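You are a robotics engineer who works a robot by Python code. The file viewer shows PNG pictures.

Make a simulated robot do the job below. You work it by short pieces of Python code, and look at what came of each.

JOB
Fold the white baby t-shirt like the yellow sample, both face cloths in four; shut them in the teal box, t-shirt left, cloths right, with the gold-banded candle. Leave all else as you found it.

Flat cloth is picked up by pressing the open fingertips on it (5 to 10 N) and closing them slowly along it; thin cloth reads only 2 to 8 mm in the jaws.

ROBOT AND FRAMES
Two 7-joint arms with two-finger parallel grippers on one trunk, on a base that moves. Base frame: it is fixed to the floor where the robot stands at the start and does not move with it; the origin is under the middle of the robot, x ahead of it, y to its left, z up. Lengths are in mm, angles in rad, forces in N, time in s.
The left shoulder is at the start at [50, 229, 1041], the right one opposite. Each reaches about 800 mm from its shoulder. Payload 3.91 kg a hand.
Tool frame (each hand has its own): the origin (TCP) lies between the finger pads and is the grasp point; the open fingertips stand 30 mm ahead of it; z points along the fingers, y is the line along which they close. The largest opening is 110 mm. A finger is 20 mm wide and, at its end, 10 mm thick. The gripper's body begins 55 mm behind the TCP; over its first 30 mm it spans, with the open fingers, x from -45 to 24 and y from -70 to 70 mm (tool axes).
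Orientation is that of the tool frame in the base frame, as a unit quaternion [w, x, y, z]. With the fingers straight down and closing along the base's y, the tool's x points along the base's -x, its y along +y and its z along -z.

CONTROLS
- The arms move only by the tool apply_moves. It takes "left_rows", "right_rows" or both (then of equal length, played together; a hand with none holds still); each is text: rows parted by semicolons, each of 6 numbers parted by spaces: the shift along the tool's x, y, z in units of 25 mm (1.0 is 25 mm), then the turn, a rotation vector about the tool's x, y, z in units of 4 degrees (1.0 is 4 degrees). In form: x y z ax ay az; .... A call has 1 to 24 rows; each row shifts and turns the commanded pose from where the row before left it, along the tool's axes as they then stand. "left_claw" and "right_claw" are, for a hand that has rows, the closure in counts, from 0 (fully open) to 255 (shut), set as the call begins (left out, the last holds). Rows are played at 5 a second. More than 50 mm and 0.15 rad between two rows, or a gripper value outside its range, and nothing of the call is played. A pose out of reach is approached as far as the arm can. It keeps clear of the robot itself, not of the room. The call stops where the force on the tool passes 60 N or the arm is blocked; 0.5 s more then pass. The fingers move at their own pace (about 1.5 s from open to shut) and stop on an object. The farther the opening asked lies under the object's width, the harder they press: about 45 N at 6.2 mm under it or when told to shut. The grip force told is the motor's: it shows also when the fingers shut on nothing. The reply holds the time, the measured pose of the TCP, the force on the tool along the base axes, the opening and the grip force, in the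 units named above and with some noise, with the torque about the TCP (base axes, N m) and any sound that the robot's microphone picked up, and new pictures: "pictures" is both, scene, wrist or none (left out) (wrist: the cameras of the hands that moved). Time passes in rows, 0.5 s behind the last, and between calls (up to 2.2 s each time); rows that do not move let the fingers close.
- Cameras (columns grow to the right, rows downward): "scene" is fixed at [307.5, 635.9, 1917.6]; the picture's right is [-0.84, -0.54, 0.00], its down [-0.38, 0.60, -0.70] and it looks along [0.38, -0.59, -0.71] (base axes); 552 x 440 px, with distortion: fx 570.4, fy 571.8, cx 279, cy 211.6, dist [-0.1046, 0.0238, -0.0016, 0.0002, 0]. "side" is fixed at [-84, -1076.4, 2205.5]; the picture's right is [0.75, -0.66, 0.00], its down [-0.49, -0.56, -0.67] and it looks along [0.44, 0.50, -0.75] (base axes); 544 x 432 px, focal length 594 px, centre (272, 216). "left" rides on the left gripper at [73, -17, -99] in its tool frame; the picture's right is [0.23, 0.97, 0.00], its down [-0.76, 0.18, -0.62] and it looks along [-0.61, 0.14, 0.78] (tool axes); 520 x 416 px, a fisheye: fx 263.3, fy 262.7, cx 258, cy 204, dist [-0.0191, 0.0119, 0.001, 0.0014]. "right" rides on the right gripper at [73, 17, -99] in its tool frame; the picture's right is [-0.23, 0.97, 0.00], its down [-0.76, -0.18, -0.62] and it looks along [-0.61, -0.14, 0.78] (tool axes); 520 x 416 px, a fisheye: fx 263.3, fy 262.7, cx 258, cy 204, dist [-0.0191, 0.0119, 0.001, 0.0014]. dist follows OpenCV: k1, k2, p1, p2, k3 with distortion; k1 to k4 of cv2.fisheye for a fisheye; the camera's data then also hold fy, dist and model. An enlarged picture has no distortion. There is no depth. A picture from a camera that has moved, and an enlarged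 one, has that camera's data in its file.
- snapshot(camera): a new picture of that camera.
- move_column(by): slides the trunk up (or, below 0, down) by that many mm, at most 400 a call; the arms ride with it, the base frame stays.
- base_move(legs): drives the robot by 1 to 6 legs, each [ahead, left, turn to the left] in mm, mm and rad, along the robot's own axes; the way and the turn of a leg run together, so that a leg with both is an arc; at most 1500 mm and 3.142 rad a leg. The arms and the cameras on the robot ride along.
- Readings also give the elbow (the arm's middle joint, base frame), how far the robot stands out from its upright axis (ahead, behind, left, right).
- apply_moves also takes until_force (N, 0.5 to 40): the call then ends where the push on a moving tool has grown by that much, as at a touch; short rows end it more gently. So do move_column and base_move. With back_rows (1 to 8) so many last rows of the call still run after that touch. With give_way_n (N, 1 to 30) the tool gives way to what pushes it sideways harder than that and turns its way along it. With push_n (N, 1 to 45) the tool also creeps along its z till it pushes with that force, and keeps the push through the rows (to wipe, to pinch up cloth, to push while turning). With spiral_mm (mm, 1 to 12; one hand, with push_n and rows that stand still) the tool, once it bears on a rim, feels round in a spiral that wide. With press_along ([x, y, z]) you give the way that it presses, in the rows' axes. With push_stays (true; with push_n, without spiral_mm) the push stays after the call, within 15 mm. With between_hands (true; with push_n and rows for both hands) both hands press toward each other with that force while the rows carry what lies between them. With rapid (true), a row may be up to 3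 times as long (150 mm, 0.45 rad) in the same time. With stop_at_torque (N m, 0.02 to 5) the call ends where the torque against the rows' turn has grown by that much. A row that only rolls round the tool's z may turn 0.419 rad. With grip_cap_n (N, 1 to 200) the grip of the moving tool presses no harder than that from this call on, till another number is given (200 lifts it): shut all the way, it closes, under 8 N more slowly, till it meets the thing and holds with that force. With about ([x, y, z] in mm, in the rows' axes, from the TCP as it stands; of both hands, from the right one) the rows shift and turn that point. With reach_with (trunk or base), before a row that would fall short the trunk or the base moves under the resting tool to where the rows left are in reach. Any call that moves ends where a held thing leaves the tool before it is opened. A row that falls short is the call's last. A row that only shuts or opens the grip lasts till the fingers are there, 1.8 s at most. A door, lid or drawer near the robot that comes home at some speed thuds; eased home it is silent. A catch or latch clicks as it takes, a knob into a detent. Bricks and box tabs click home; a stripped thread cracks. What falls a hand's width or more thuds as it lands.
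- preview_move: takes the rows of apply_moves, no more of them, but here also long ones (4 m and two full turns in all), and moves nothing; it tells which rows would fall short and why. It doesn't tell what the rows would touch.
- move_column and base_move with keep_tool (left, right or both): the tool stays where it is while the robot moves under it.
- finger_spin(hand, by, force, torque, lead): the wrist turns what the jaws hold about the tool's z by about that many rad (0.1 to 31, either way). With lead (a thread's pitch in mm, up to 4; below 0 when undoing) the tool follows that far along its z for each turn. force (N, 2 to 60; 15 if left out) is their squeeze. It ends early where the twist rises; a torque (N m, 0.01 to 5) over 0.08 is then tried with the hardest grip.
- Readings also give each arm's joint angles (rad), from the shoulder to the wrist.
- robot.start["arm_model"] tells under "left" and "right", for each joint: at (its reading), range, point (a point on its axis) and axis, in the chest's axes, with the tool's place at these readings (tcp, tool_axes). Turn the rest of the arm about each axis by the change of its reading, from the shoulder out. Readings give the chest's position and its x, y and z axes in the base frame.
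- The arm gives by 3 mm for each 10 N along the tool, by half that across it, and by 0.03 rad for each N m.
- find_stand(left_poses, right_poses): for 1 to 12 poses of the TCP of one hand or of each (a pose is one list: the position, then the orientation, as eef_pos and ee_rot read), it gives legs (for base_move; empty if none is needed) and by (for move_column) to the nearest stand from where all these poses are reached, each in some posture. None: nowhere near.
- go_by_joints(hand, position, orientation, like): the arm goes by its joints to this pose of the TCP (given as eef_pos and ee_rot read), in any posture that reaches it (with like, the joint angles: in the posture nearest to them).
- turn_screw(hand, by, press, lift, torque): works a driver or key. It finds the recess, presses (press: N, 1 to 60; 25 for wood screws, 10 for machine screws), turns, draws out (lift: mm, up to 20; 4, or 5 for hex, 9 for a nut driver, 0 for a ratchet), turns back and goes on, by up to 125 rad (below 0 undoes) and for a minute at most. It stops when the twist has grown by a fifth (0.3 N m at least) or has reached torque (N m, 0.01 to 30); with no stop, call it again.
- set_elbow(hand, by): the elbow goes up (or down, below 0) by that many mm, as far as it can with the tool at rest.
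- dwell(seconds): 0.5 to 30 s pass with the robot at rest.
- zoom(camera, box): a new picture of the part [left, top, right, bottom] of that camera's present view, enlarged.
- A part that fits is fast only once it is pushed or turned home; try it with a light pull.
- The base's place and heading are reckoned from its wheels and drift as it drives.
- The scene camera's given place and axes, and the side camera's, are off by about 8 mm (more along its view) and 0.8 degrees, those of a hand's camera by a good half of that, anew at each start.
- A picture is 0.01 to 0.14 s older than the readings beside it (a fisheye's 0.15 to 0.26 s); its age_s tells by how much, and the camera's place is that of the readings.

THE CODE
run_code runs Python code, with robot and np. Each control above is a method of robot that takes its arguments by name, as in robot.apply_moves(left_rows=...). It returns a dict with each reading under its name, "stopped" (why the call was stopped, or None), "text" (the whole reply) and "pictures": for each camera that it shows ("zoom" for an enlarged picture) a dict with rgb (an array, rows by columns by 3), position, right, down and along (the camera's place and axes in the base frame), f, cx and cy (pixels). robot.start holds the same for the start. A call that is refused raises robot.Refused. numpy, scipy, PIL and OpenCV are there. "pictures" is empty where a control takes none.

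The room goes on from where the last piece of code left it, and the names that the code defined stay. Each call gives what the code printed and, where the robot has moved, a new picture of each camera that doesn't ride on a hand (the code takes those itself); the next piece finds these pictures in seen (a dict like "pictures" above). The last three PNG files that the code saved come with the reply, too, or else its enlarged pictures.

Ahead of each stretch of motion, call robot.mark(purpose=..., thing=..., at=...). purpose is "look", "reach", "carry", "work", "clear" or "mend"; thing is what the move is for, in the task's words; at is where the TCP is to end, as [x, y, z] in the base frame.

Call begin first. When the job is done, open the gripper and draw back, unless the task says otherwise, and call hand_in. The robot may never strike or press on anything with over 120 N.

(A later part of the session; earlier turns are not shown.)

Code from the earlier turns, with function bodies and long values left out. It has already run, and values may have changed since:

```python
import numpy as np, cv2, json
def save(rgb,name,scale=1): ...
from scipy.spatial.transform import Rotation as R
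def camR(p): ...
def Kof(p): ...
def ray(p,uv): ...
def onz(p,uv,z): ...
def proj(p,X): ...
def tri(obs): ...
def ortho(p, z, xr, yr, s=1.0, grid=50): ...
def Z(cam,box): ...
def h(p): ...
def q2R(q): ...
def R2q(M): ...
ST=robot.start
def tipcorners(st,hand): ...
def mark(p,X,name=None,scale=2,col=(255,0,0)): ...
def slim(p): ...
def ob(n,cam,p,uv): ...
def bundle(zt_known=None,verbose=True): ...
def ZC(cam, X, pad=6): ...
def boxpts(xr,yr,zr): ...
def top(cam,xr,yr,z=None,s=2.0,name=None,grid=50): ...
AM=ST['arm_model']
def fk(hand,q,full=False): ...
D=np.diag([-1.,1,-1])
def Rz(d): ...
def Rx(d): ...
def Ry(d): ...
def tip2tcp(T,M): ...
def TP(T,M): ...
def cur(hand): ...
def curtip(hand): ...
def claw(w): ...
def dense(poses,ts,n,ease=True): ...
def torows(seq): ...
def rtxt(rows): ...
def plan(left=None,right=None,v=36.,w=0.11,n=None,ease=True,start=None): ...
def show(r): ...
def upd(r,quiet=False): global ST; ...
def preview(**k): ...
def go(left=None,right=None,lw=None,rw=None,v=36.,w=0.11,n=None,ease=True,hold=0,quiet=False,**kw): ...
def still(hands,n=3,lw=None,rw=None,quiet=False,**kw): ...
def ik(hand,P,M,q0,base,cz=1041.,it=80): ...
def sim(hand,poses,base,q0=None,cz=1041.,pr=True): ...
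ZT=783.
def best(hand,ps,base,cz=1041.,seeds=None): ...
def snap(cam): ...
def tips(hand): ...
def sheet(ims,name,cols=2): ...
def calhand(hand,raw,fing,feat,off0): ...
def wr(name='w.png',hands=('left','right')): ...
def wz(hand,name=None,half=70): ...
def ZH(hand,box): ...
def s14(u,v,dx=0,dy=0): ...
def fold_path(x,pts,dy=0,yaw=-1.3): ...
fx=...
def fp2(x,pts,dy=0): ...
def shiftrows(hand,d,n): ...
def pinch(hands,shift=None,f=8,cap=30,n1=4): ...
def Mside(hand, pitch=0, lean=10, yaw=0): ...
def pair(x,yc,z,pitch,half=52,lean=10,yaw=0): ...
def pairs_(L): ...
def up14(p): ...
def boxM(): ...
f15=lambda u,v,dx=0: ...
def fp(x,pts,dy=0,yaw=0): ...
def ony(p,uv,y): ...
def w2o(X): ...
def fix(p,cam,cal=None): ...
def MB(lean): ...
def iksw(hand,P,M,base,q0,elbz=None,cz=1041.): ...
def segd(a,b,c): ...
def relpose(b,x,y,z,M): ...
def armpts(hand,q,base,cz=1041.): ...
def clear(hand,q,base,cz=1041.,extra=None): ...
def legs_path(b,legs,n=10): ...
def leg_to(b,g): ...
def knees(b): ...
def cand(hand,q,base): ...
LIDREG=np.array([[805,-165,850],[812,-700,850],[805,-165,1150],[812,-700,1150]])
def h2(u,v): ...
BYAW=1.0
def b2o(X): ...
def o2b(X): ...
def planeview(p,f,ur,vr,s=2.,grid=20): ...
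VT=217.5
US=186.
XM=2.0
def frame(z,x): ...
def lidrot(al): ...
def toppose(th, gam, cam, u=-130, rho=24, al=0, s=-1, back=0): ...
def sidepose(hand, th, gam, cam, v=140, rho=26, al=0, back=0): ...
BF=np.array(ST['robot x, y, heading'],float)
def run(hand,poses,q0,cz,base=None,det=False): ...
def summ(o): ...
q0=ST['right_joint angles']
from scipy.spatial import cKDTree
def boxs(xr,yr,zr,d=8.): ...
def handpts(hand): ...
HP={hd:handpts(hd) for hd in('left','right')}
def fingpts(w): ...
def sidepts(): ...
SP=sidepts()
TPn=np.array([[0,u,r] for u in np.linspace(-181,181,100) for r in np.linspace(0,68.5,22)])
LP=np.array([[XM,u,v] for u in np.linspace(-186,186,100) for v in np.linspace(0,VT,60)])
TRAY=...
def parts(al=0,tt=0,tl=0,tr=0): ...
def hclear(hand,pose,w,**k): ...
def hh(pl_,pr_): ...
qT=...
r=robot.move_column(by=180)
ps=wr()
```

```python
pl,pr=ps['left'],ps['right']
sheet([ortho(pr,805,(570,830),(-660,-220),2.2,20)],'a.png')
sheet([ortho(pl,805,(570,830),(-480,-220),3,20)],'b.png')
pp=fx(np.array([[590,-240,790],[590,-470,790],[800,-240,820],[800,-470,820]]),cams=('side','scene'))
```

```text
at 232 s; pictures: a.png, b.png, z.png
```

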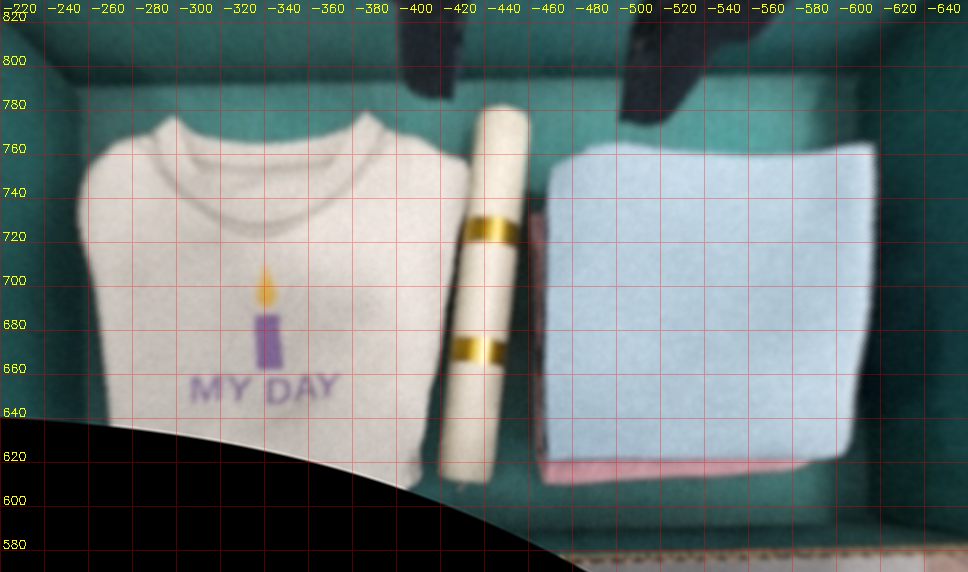

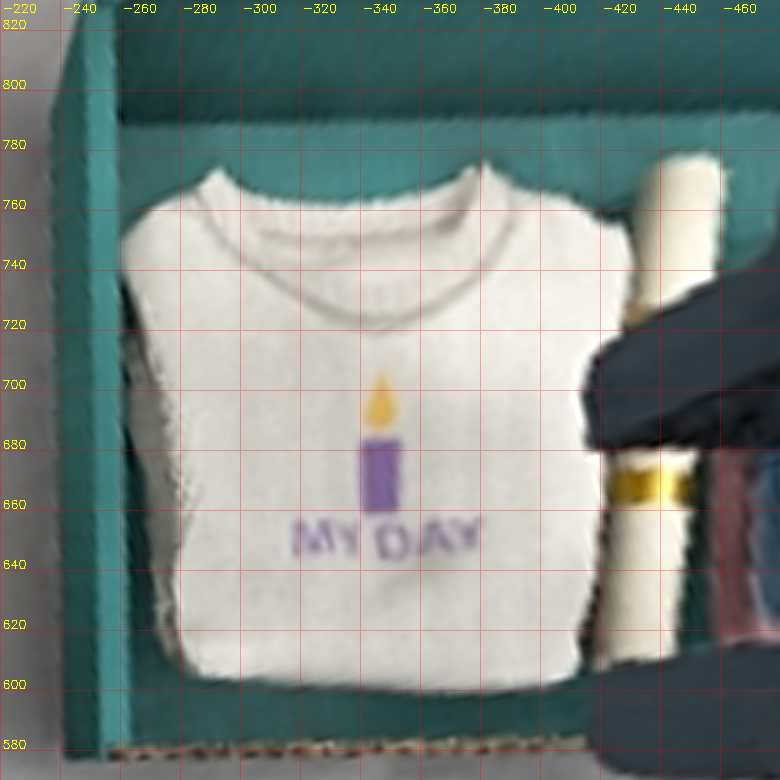

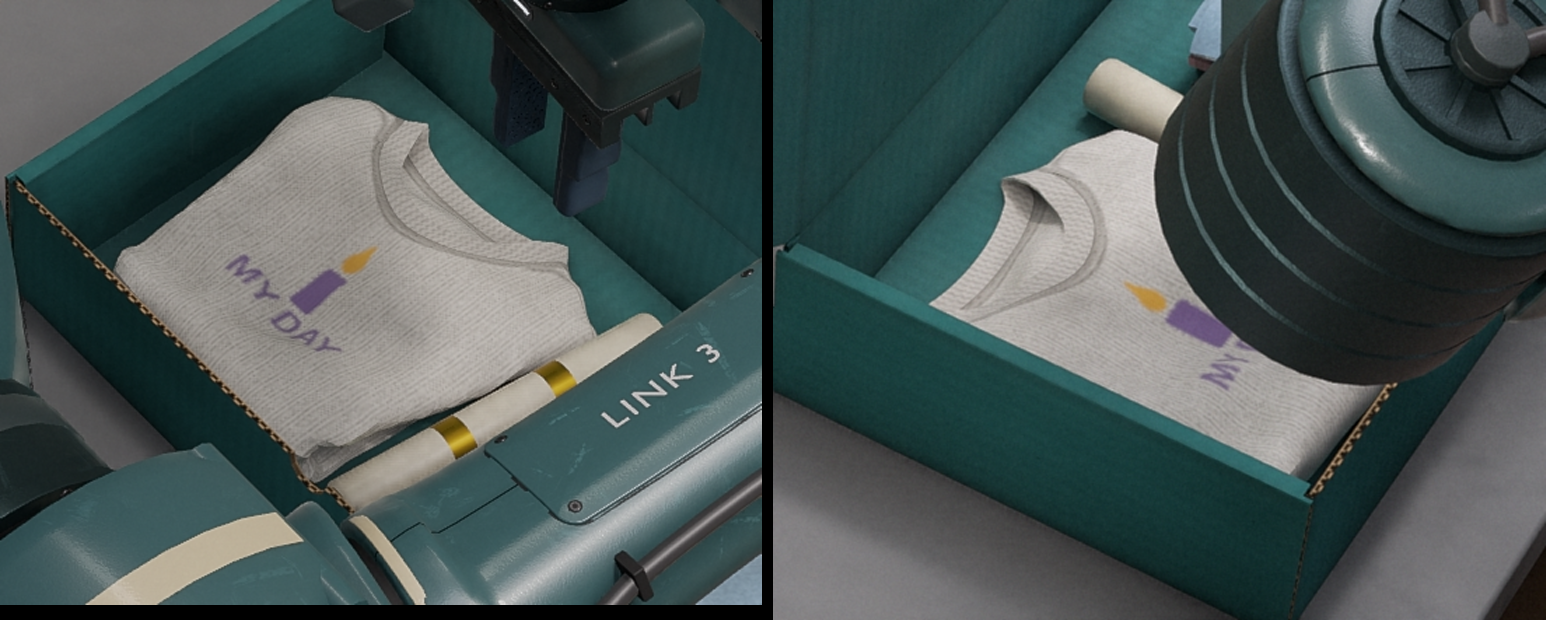

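```python
def pathclear(hand,poses,w,n=14,start=None,**k):
    seq,_=plan(**{hand:poses},n=n,start=start and {hand:start}); o=[hclear(hand,p_,w,**k) for p_ in seq[hand]]
    return {nm:(min(a[nm][0] for a in o),min(a[nm][1] for a in o)) for nm in o[0]}
GT=dict(gam=28,cam=1,u=-125,rho=28)
pre=toppose(0,back=68,**GT); P0,M0=cur('right')
from scipy.spatial.transform import Slerp
def sl(Ma,Mb,t): return Slerp([0,1],R.from_matrix([Ma,Mb]))(t).as_matrix()
Rr=[TP(np.array([700,-490,1080.]),sl(M0,pre[1],.4)),TP(np.array([745,-560,1170.]),sl(M0,pre[1],.8)),pre]
print(np.round(pre[0]+30*pre[1][:,2]),pathclear('right',Rr,31))
o=run('right',Rr+[toppose(t,**GT) for t in(0,30,60,90,110,130)],ST['right_joint angles'],1223); print(summ(o)); print([np.round(a[4]) for a in o])
if 'every row' in preview(right=Rr):
    robot.mark(purpose='reach',thing='top flap of the teal box lid',at=np.round(toppose(0,**GT)[0]).tolist())
    r=go(right=Rr,v=36.,w=0.13)
    ps=wr()
```

```text
[ 809. -591. 1167.] {'lid': (50, 84), 'top': (48, 16), 'fl': (137, 185), 'fr': (119, 93), 'tray': (201, 140)}
err 0/0.00 margin 0.32(j3) q4 1.22..2.20
[array([ 570., -812., 1321.]), array([ 538., -868., 1306.]), array([ 561., -844., 1286.]), array([ 570., -838., 1262.]), array([ 518., -903., 1257.]), array([ 484., -933., 1215.]), array([ 459., -932., 1130.]), array([ 453., -914., 1084.]), array([ 472., -883., 1058.])]
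16 rows: every row is in reach
t 235.8 stop=None
 l tip [ 593.7 -254.  1130.1] z[ 0.  0. -1.] y[1.   0.01 0.  ] F [0.3, -0.1, -0.6] w 20.0 g 0 elb [ 482.   21. 1300.] q [ 1.97  0.94 -1.55  2.16  1.96 -1.71 -0.31]
 r tip [ 810.  -589.4 1167. ] z[-0.01  0.47 -0.88] y[-1.   -0.02  0.  ] F [-0.4, -0.3, 0.5] w 31.2 g 0 elb [ 560. -849. 1281.] q [ 1.8   0.66 -1.5   1.26  2.08 -1.53 -0.92]
 base [255.8, -450.8, 0.011] chest [254.4, -449.4, 1222.0]
 right joints allow a turn about the tool's z of: [4.189, -2.094]
at 236 s; pictures: scene, side, w.png
```

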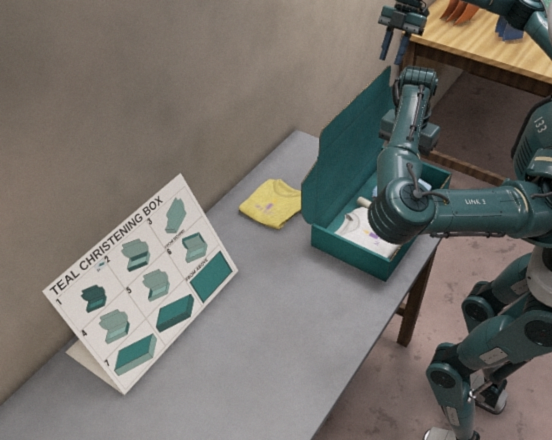

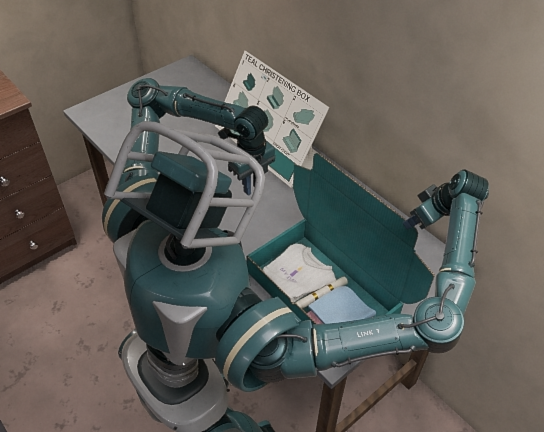

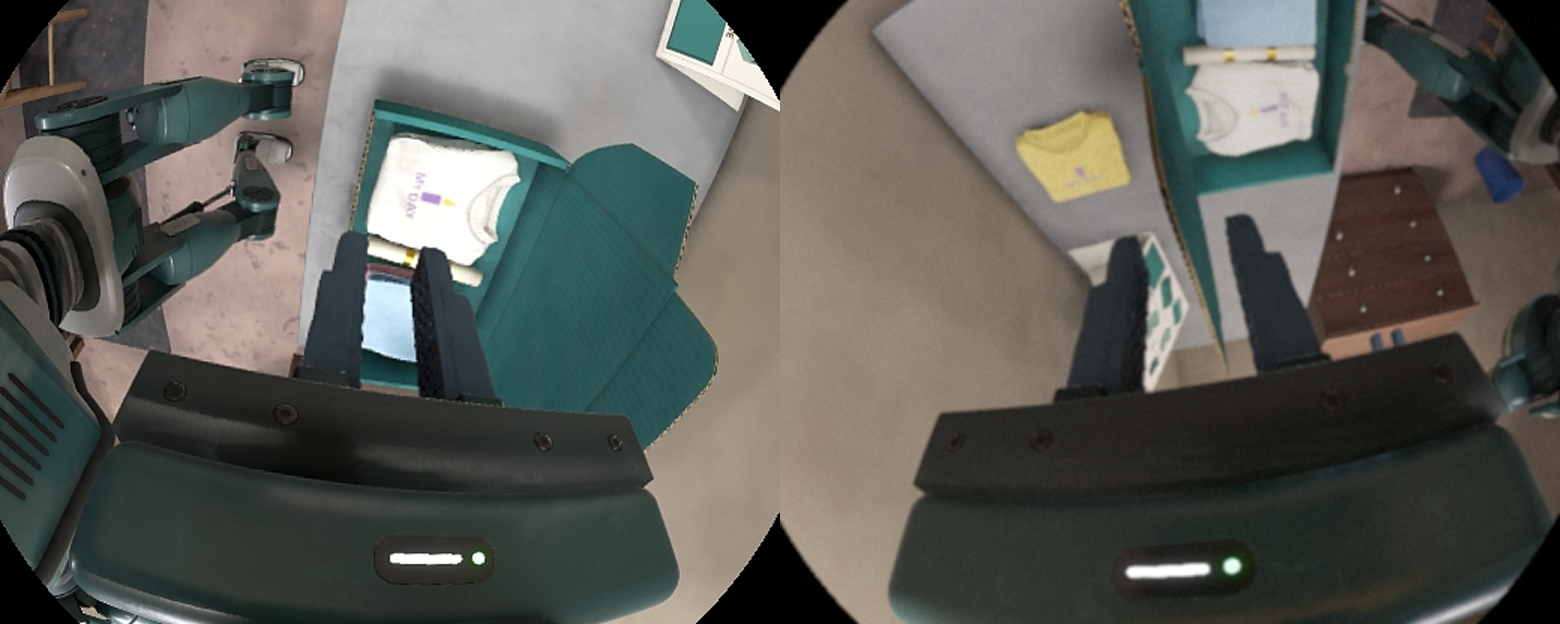

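```python
def outline(al=0,tt=0,tl=0,tr=0,x=0.):
    L=lidrot(al); o=[]
    top_=np.array([[x-XM,-181,0],[x-XM,-181,55],[x-XM,-165,68.5],[x-XM,165,68.5],[x-XM,181,55],[x-XM,181,0]])@Ry(-tt).T+[XM,0,VT]
    sd=np.array([[x-XM,0,211],[x-XM,69,185],[x-XM,69,95],[x-XM,54,58],[x-XM,34,22],[x-XM,14,6],[x-XM,0,0]])
    o=[top_,sd@Rz(tl).T+[XM,US,0],(sd*[1,-1,1])@Rz(-tr).T+[XM,-US,0],np.array([[x,-US,0],[x,-US,VT],[x,US,VT],[x,US,0],[x,-US,0]])]
    o=[b2o(a@L.T) for a in o]+[b2o([[4,199,0],[-221,199,0],[-221,-199,0],[4,-199,0]])]
    return o
def overlay(p,lines,scale=2,col=(255,60,60),gamma=0.75):
    im=cv2.resize(np.ascontiguousarray(p['rgb']),None,fx=scale,fy=scale,interpolation=cv2.INTER_CUBIC); im=(255*(im/255.)**gamma).astype(np.uint8)
    for ln in lines:
        X=np.concatenate([np.linspace(a,b,max(2,int(np.linalg.norm(b-a)/6))) for a,b in zip(ln[:-1],ln[1:])])
        ok=(X-p['position'])@p['along']>5
        for uv in proj(p,X[ok]) if ok.any() else []:
            if np.all(np.abs(uv)<3000): cv2.circle(im,(int(round((uv[0]+.5)*scale-.5)),int(round((uv[1]+.5)*scale-.5))),1,col,-1)
    return im
save(overlay(ps['right'],outline(),2.5),'a.png'); save(overlay(ps['left'],outline(),2.5),'b.png')
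print('blue thing on floor',np.round(onz(ps['right'],f15(1498,175,dx=780),40)))
```

```text
blue thing on floor [-1165.   951.    40.]
at 236 s; pictures: a.png, b.png
```

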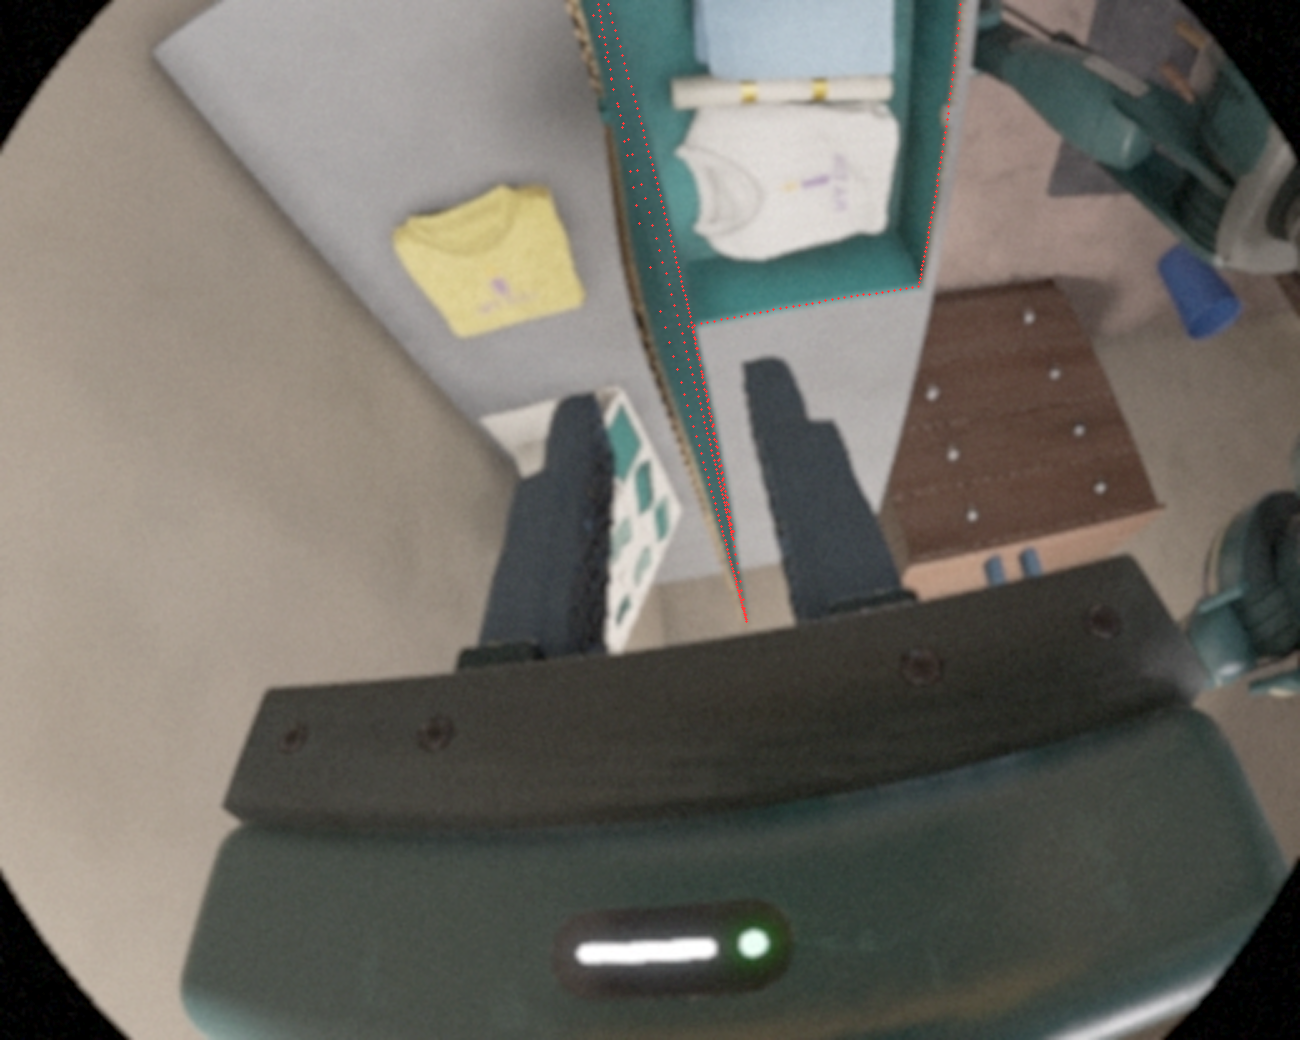

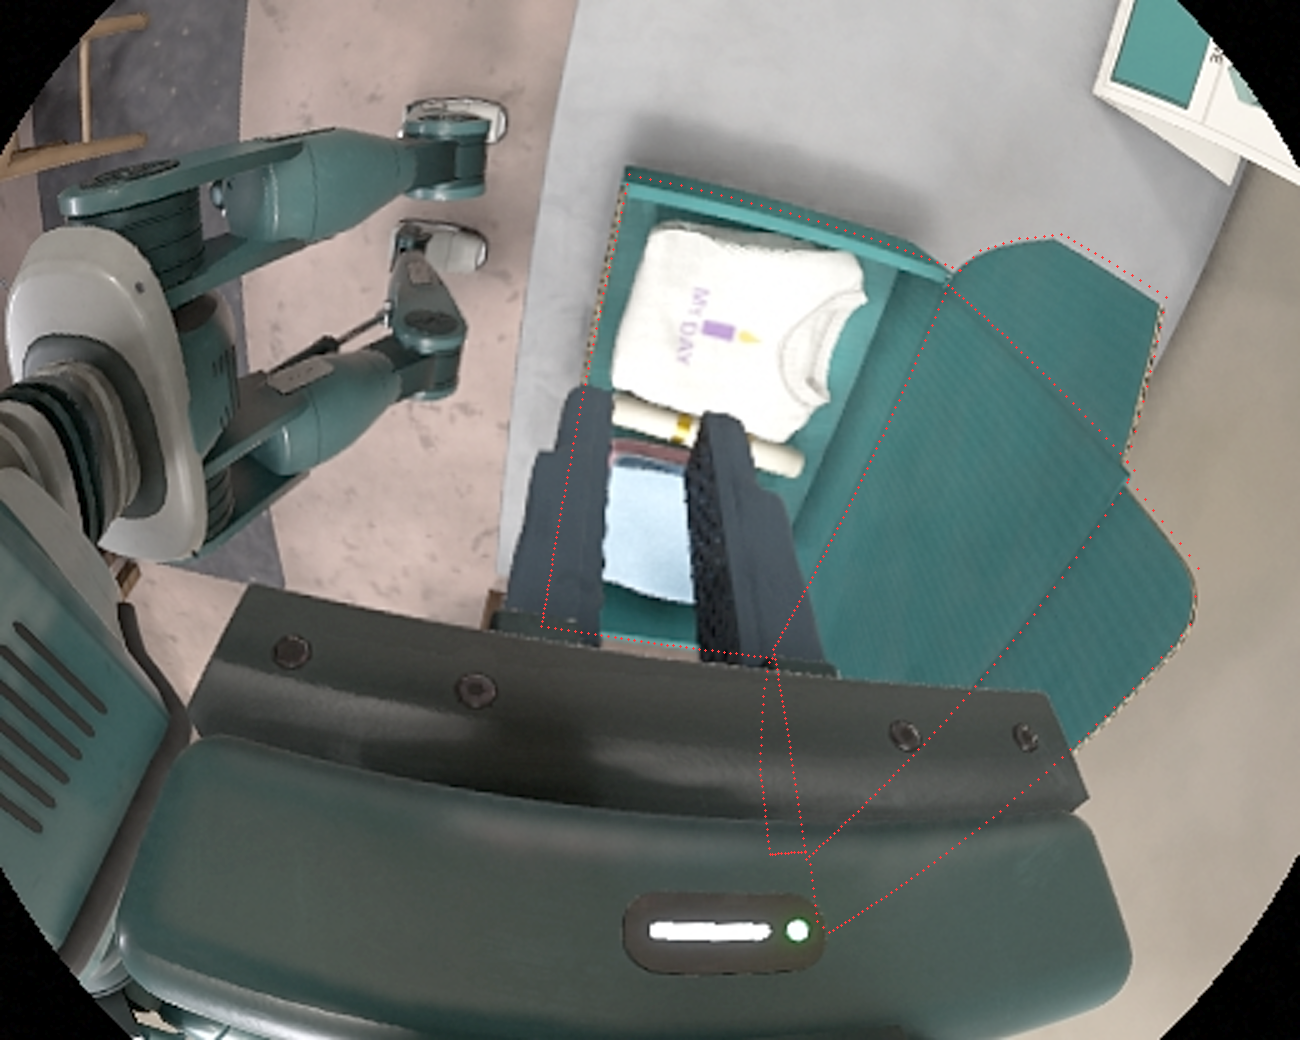

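```python
def h25(u,v): return ((u+.5)/2.5-.5,(v+.5)/2.5-.5)
for uv in[(648,352),(675,425),(630,285)]: print(np.round(o2b(onz(ps['right'],h25(*uv),861+286)),1))
CORR=dict(right=np.array([3.,0,0]),left=np.array([0,-3.,0]))
def cz_(hand,ps_): return [(P+CORR[hand],M) for P,M in ps_]
robot.mark(purpose='reach',thing='top flap of the teal box lid',at=np.round(toppose(0,**GT)[0]).tolist())
r=go(right=cz_('right',[toppose(0,back=40,**GT),toppose(0,**GT)]),v=22.)
r=robot.apply_moves(right_rows='0 0 0 0 0 0',right_claw=claw(7.5)); upd(r); print(ST['right_ft_torque'])
ps=wr(hands=('right',))
```

```text
[   5.7 -150.5  286. ]
[   5.2 -112.7  286. ]
[   4.6 -175.8  286. ]
t 237.1 stop=None
 l tip [ 593.9 -254.1 1130.1] z[ 0.  0. -1.] y[1.   0.01 0.  ] F [0.7, -0.7, -0.8] w 20.0 g 0 elb [ 482.   21. 1300.] q [ 1.97  0.93 -1.55  2.16  1.96 -1.71 -0.32]
 r tip [ 811.4 -560.  1106.1] z[-0.01  0.46 -0.89] y[-1.   -0.02  0.  ] F [-0.1, -0.7, 0.7] w 31.2 g 0 elb [ 570. -841. 1260.] q [ 1.71  0.63 -1.56  1.32  2.03 -1.39 -0.89]
 base [255.8, -450.8, 0.011] chest [254.4, -449.5, 1221.9]
 right joints allow a turn about the tool's z of: [4.189, -2.094]
t 238.4 stop=None
 l tip [ 593.9 -254.1 1130. ] z[ 0.  0. -1.] y[1.   0.01 0.  ] F [0.8, -0.8, -0.8] w 20.0 g 0 elb [ 482.   21. 1300.] q [ 1.97  0.93 -1.55  2.16  1.96 -1.71 -0.31]
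 r tip [ 811.6 -559.8 1106.6] z[-0.01  0.46 -0.89] y[-1.   -0.02  0.  ] F [-0.2, -0.5, 0.6] w 8.0 g 0 elb [ 570. -841. 1260.] q [ 1.71  0.63 -1.56  1.32  2.03 -1.39 -0.89]
 base [255.8, -450.8, 0.011] chest [254.4, -449.5, 1221.9]
 right joints allow a turn about the tool's z of: [4.189, -2.094]
[0.06, -0.04, -0.01]
at 238 s; pictures: scene, side, w.png
```

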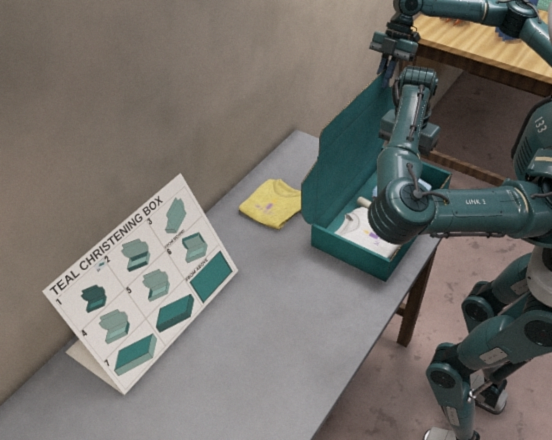

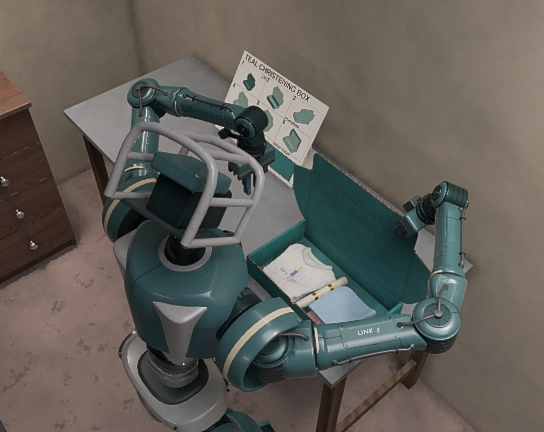

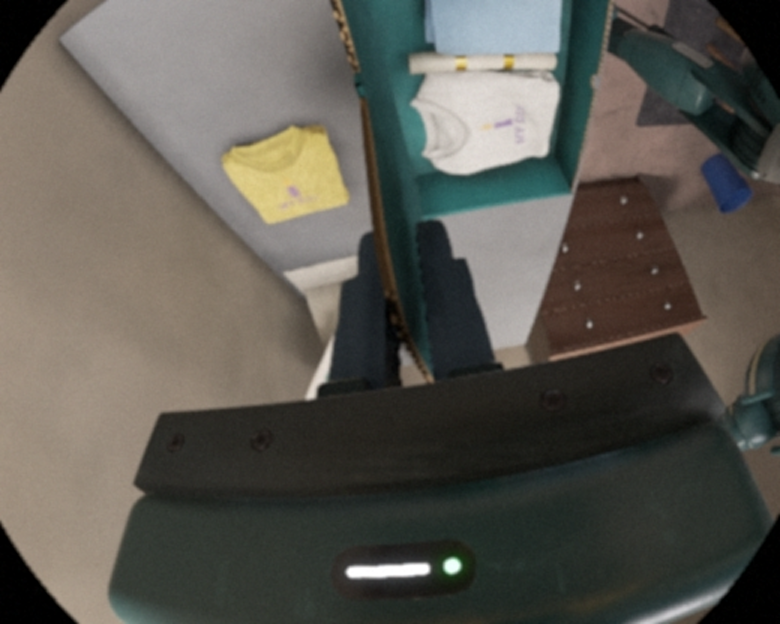

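```python
Rr=cz_('right',[toppose(t,**GT) for t in np.arange(10,96,8.5)])
if 'every row' in preview(right=Rr,v=20.,w=0.11):
    robot.mark(purpose='work',thing='top flap of the teal box lid',at=np.round(toppose(128,**GT)[0]).tolist())
    r=go(right=Rr,v=20.,w=0.11); print(ST['right_ft_torque'])
    ps={hd:snap(hd) for hd in('left','right')}
    sheet([overlay(ps[hd],outline(tt=90),1.5) for hd in('left','right')],'w.png')
    pp=[ZC(c_,LIDREG,4) for c_ in('scene','side')]; sheet([overlay(p,outline(tt=90),1.4) for p in pp],'z.png')
```

```text
16 rows: every row is in reach
t 242.2 stop=None
 l tip [ 593.5 -254.2 1130. ] z[ 0.  0. -1.] y[1.   0.01 0.  ] F [0.8, -0.1, -0.7] w 20.0 g 0 elb [ 482.   21. 1301.] q [ 1.97  0.94 -1.56  2.17  1.96 -1.71 -0.31]
 r tip [ 781.9 -559.1 1079.2] z[0.87 0.49 0.08] y[ 0.09  0.   -1.  ] F [-0.8, -2.6, 4.0] w 7.6 g 3 elb [ 453. -931. 1116.] q [ 0.9   1.03 -1.42  2.16 -0.85 -0.7   0.31]
 base [255.8, -450.8, 0.011] chest [254.0, -449.5, 1223.5]
 right joints allow a turn about the tool's z of: [5.236, -3.84]
[-0.05, 0.16, 0.07]
at 242 s; pictures: scene, side, w.png, z.png
```

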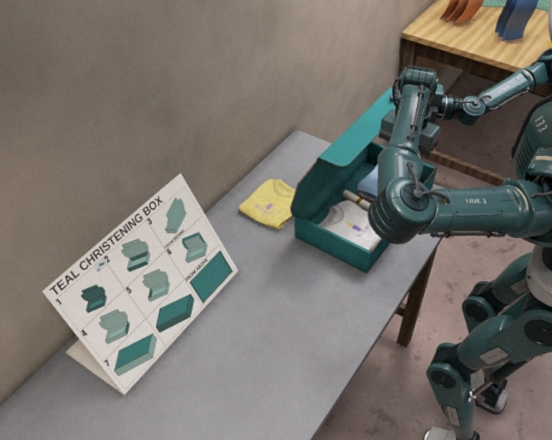

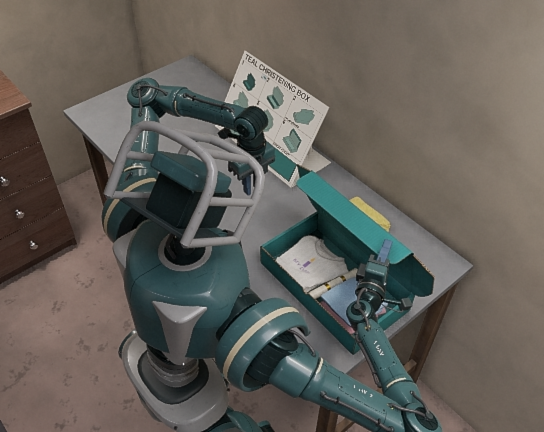

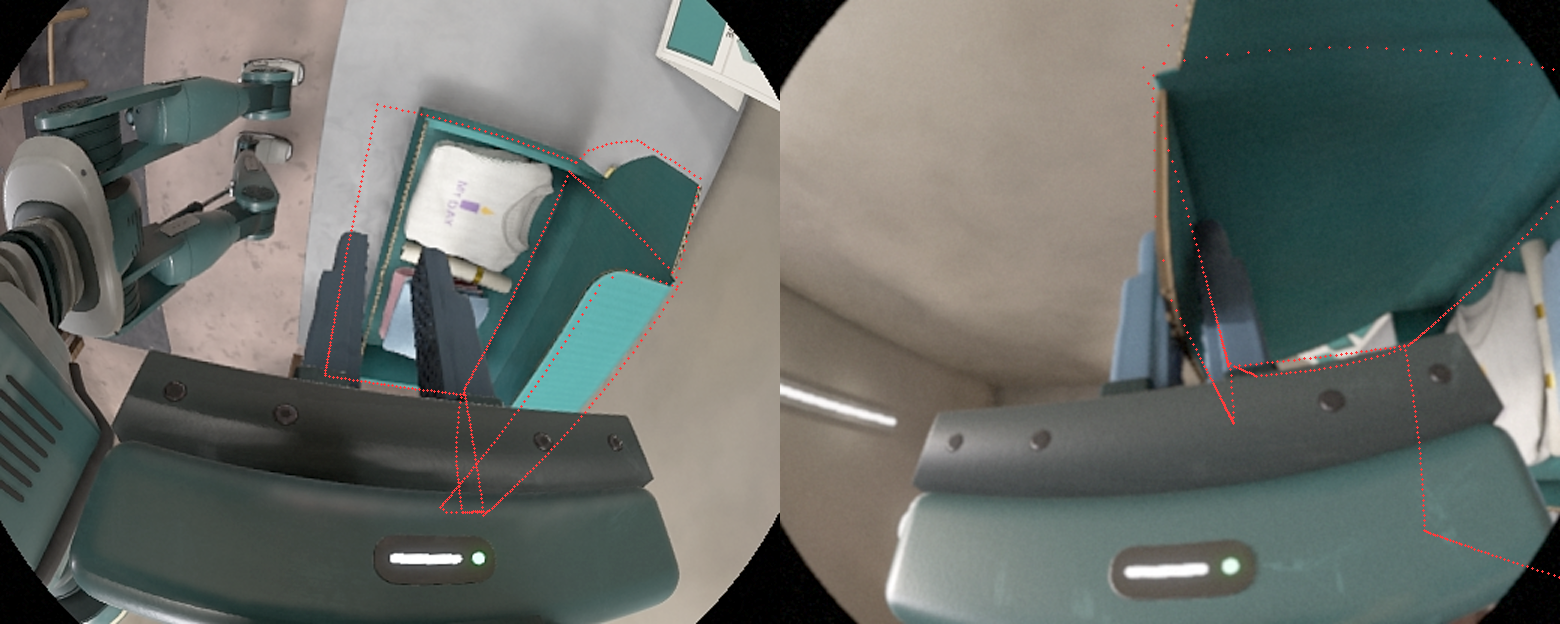

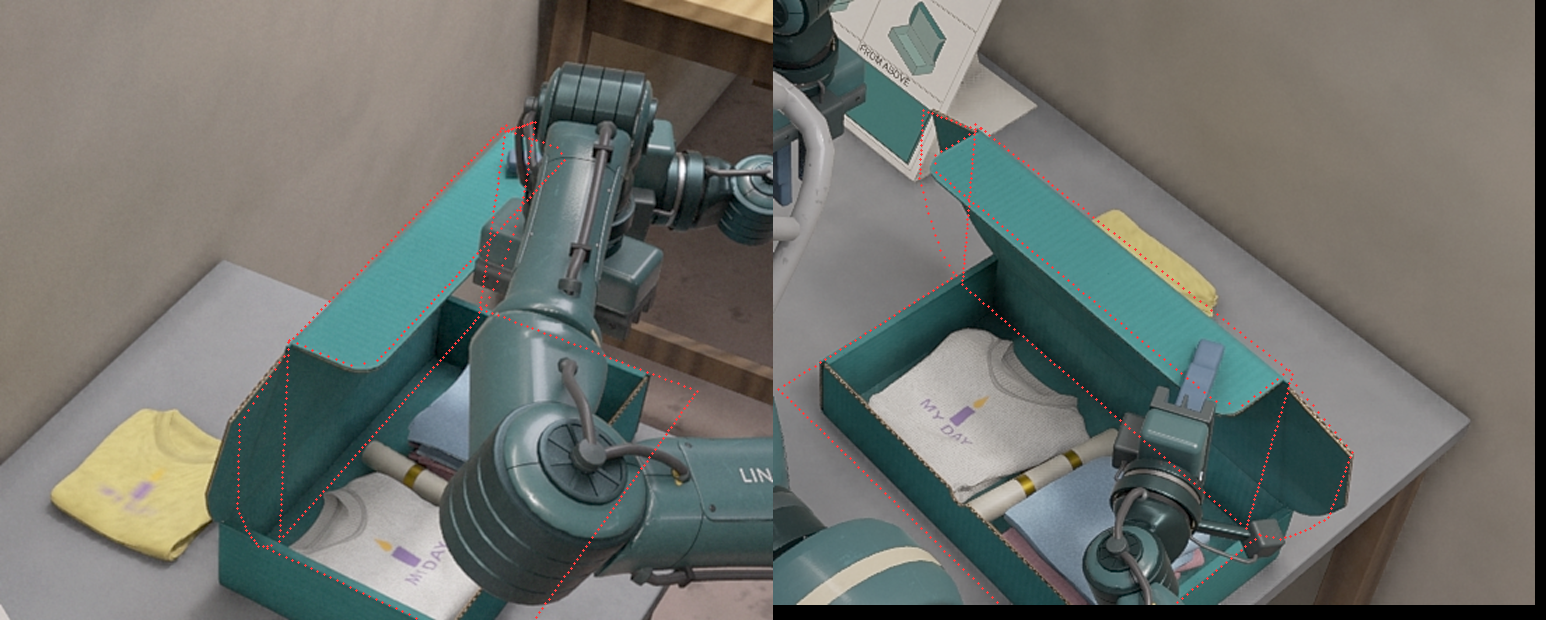

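```python
pl=ps['left']
for nm,uv,z in [('FL outer rim',(424,121),861),('FL bottom',(422,107),ZT),('front rim',(362,345),861),('front rim',(400,200),861),('BL rim',(603,177),861)]:
    print('L',nm,np.round(onz(pl,f15(*uv),z)+[0,3,0]))
REG2=np.array([[600,-230,783],[600,-650,783],[1050,-230,783],[1050,-650,783],[810,-180,1080],[810,-690,1080]])
pp=[ZC(c_,REG2,0) for c_ in('scene','side')]
save(cv2.resize(pp[0]['rgb'],None,fx=2,fy=2,interpolation=cv2.INTER_CUBIC),'a.png'); save(cv2.resize(pp[1]['rgb'],None,fx=2,fy=2,interpolation=cv2.INTER_CUBIC),'b.png')
r=robot.snapshot(camera='left'); print(ST['right_wrist_force'],ST['right_ft_torque'])
```

```text
L FL outer rim [ 629. -242.  861.]
L FL bottom [ 633. -238.  783.]
L front rim [ 630. -556.  861.]
L front rim [ 628. -334.  861.]
L BL rim [ 847. -236.  861.]
[-0.8, -2.6, 4.0] [-0.05, 0.16, 0.07]
at 242 s; pictures: a.png, b.png
```

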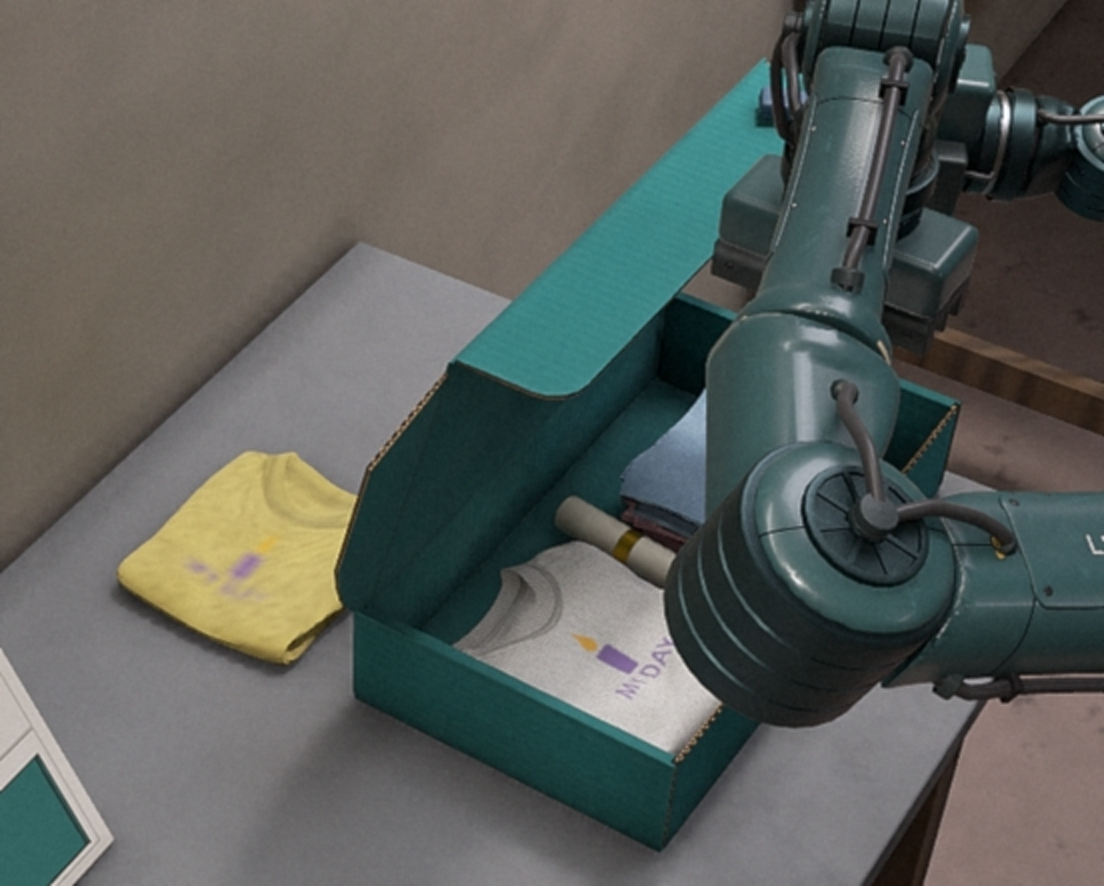

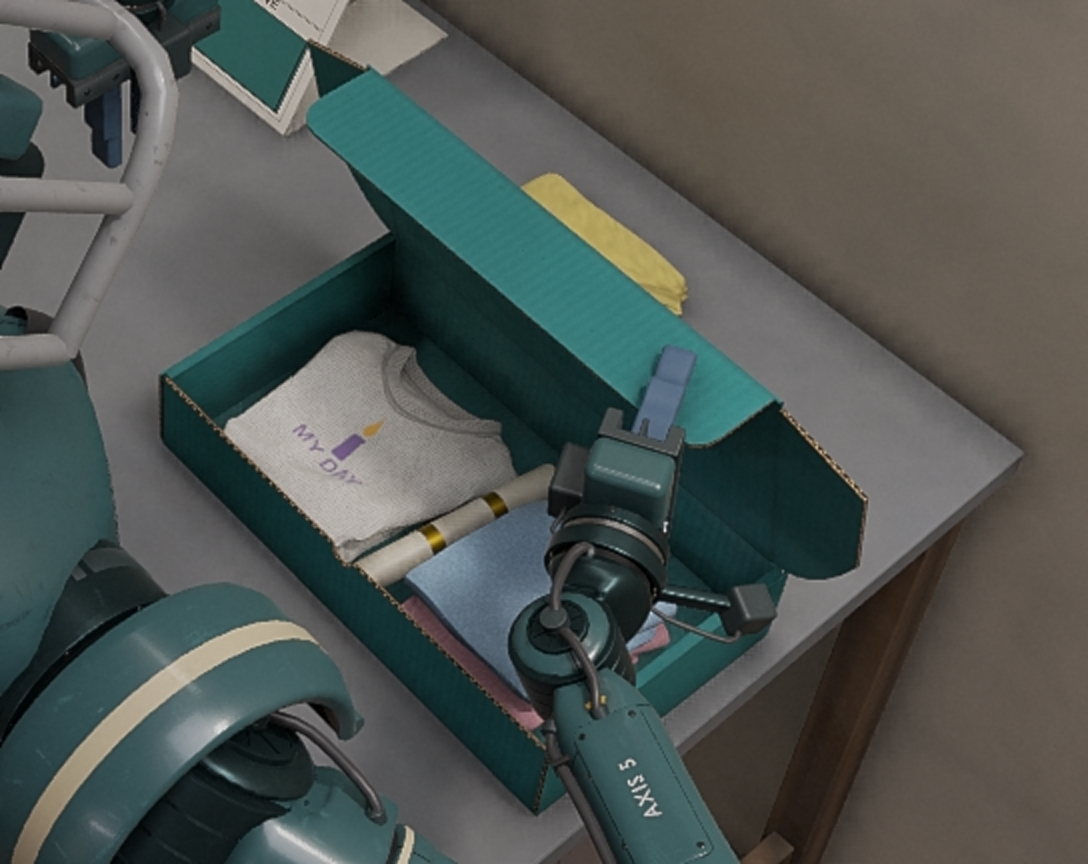

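```python
prs={'FL rim':((675,760),(163,376)),'FL bottom':((662,849),(162,440)),'FR rim':((959,405),(543,748)),'top crease L':((455,363),(371,67)),'flapL corner':((369,468),(309,42)),'top crease R':((767,60),(778,402))}
for k,(a,b) in prs.items():
    X,e=tri([(pp[0],h2(*a)),(pp[1],h2(*b))]); print(k,np.round(X,1),e)
print('BL bottom',np.round(onz(pp[0],h2(354,696),ZT)),'BL rim',np.round(onz(pp[0],h2(355,615),861)),'FR bottom',np.round(onz(pp[1],h2(537,813),ZT)),'BR rim',np.round(onz(pp[1],h2(787,571),861)))
print('sample near corner',np.round(onz(pp[0],h2(290,664),ZT)),np.round(onz(pp[0],h2(120,580),ZT+8)))
```

```text
FL rim [ 632.8 -240.4  862.1] [1.3, 1.3]
FL bottom [ 632.4 -238.4  784.8] [0.4, 0.4]
FR rim [ 631.1 -627.7  863.8] [0.4, 0.4]
top crease L [ 802.  -251.9 1072.9] [0.8, 0.8]
flapL corner [ 810.1 -181.7 1041.4] [0.7, 0.7]
top crease R [ 800.7 -620.4 1074.3] [0.4, 0.4]
BL bottom [ 856. -238.  783.] BL rim [ 854. -235.  861.] FR bottom [ 634. -632.  783.] BR rim [ 855. -633.  861.]
sample near corner [ 907. -238.  783.] [1040. -231.  791.]
at 242 s; pictures: none, as the robot has not moved
```

```python
Mw=Rz(-90)@D
Ll=[TP(np.array([622,-335,960.]),Mw),TP(np.array([629.5,-355,890.]),Mw),TP(np.array([629.5,-355,839.]),Mw)]
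o=run('left',Ll+[TP(np.array([584,-355,839.]),Mw)],ST['left_joint angles'],1223); print(summ(o),[np.round(a[4]) for a in o])
if 'every row' in preview(left=Ll):
    robot.mark(purpose='mend',thing='front wall of the teal box',at=[629.5,-355,869])
    r=go(left=Ll,lw=30,v=34.)
    ps=wr()
```

```text
err 0/0.00 margin 0.43(j3) q4 1.89..2.08 [array([ 559.,  -46., 1235.]), array([ 574.,  -73., 1198.]), array([ 575.,  -81., 1171.]), array([ 571.,  -75., 1167.])]
9 rows: every row is in reach
t 244.8 stop=stopped in row 10 (right hand): the held thing left the tool; the commanded pose is now the measured one
 l tip [ 629.  -354.8  847.8] z[-0.  0. -1.] y[1.   0.01 0.  ] F [0.1, -0.4, -0.3] w 30.0 g 0 elb [ 575.  -80. 1176.] q [ 1.43  0.51 -1.92  1.9   1.3  -1.22 -0.12]
 r tip [ 781.2 -559.  1079.7] z[0.87 0.49 0.08] y[ 0.09  0.   -1.  ] F [0.1, -0.8, 1.5] w 8.0 g 4 elb [ 453. -931. 1116.] q [ 0.91  1.03 -1.42  2.17 -0.83 -0.7   0.3 ]
 base [255.8, -450.7, 0.011] chest [254.2, -449.5, 1222.2]
 left joints allow a turn about the tool's z of: [2.793, -3.665] | stopped in row 10 (right hand): the held thing left the tool; the commanded pose is now the measured one
at 245 s; pictures: scene, side, w.png
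```

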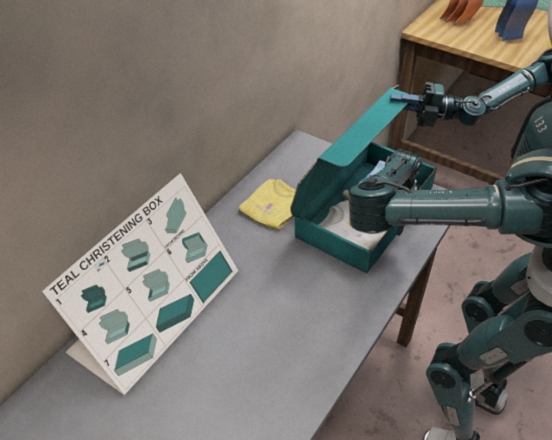

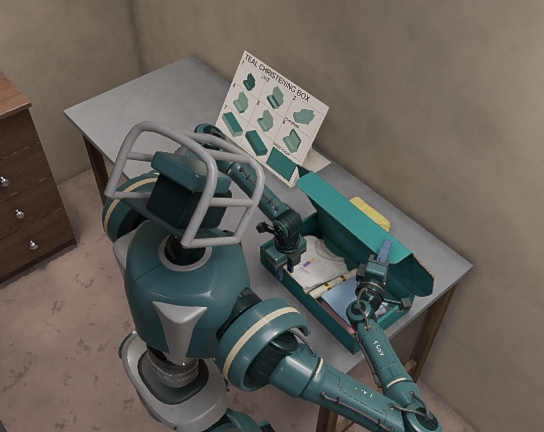

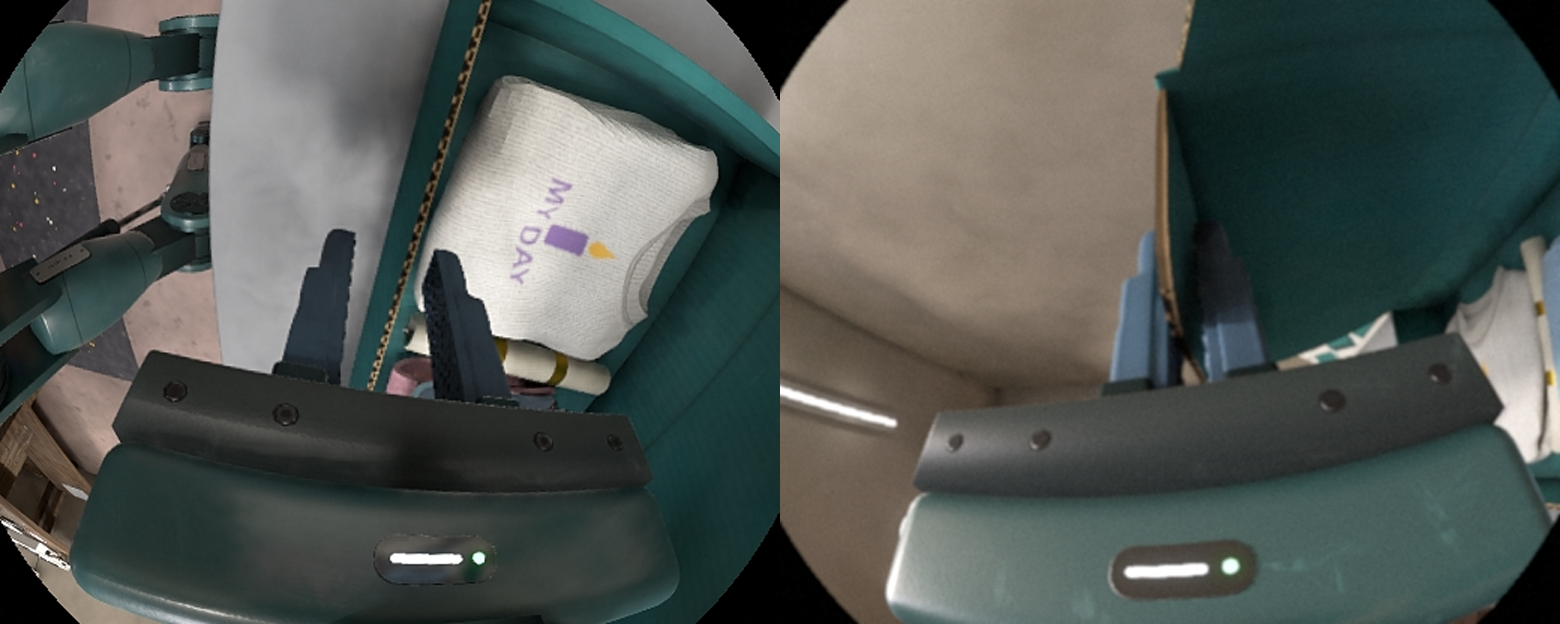

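```python
print(ST['right_ft_torque'])
r=go(left=[TP(np.array([630,-355,839.]),Mw)],lw=0.5,n=2,hold=4,grip_cap_n=20)
print(ST['right_ft_torque'],ST['left_ft_torque'])
ps=wr()
```

```text
[-0.06, 0.21, 0.06]
t 246.4 stop=None
 l tip [ 631.5 -354.6  838.9] z[-0.  0. -1.] y[1.   0.01 0.  ] F [1.8, -0.7, -0.6] w 2.8 g 45 elb [ 574.  -82. 1171.] q [ 1.41  0.51 -1.93  1.88  1.29 -1.21 -0.13]
 r tip [ 781.7 -558.7 1079.9] z[0.87 0.49 0.08] y[ 0.09  0.   -1.  ] F [-0.7, -0.2, 2.8] w 7.6 g 4 elb [ 453. -931. 1116.] q [ 0.91  1.03 -1.42  2.17 -0.83 -0.7   0.3 ]
 base [255.8, -450.8, 0.011] chest [254.2, -449.5, 1222.3]
 left joints allow a turn about the tool's z of: [2.793, -3.665]
[-0.04, 0.18, 0.06] [-0.03, -0.15, 0.24]
at 246 s; pictures: scene, side, w.png
```

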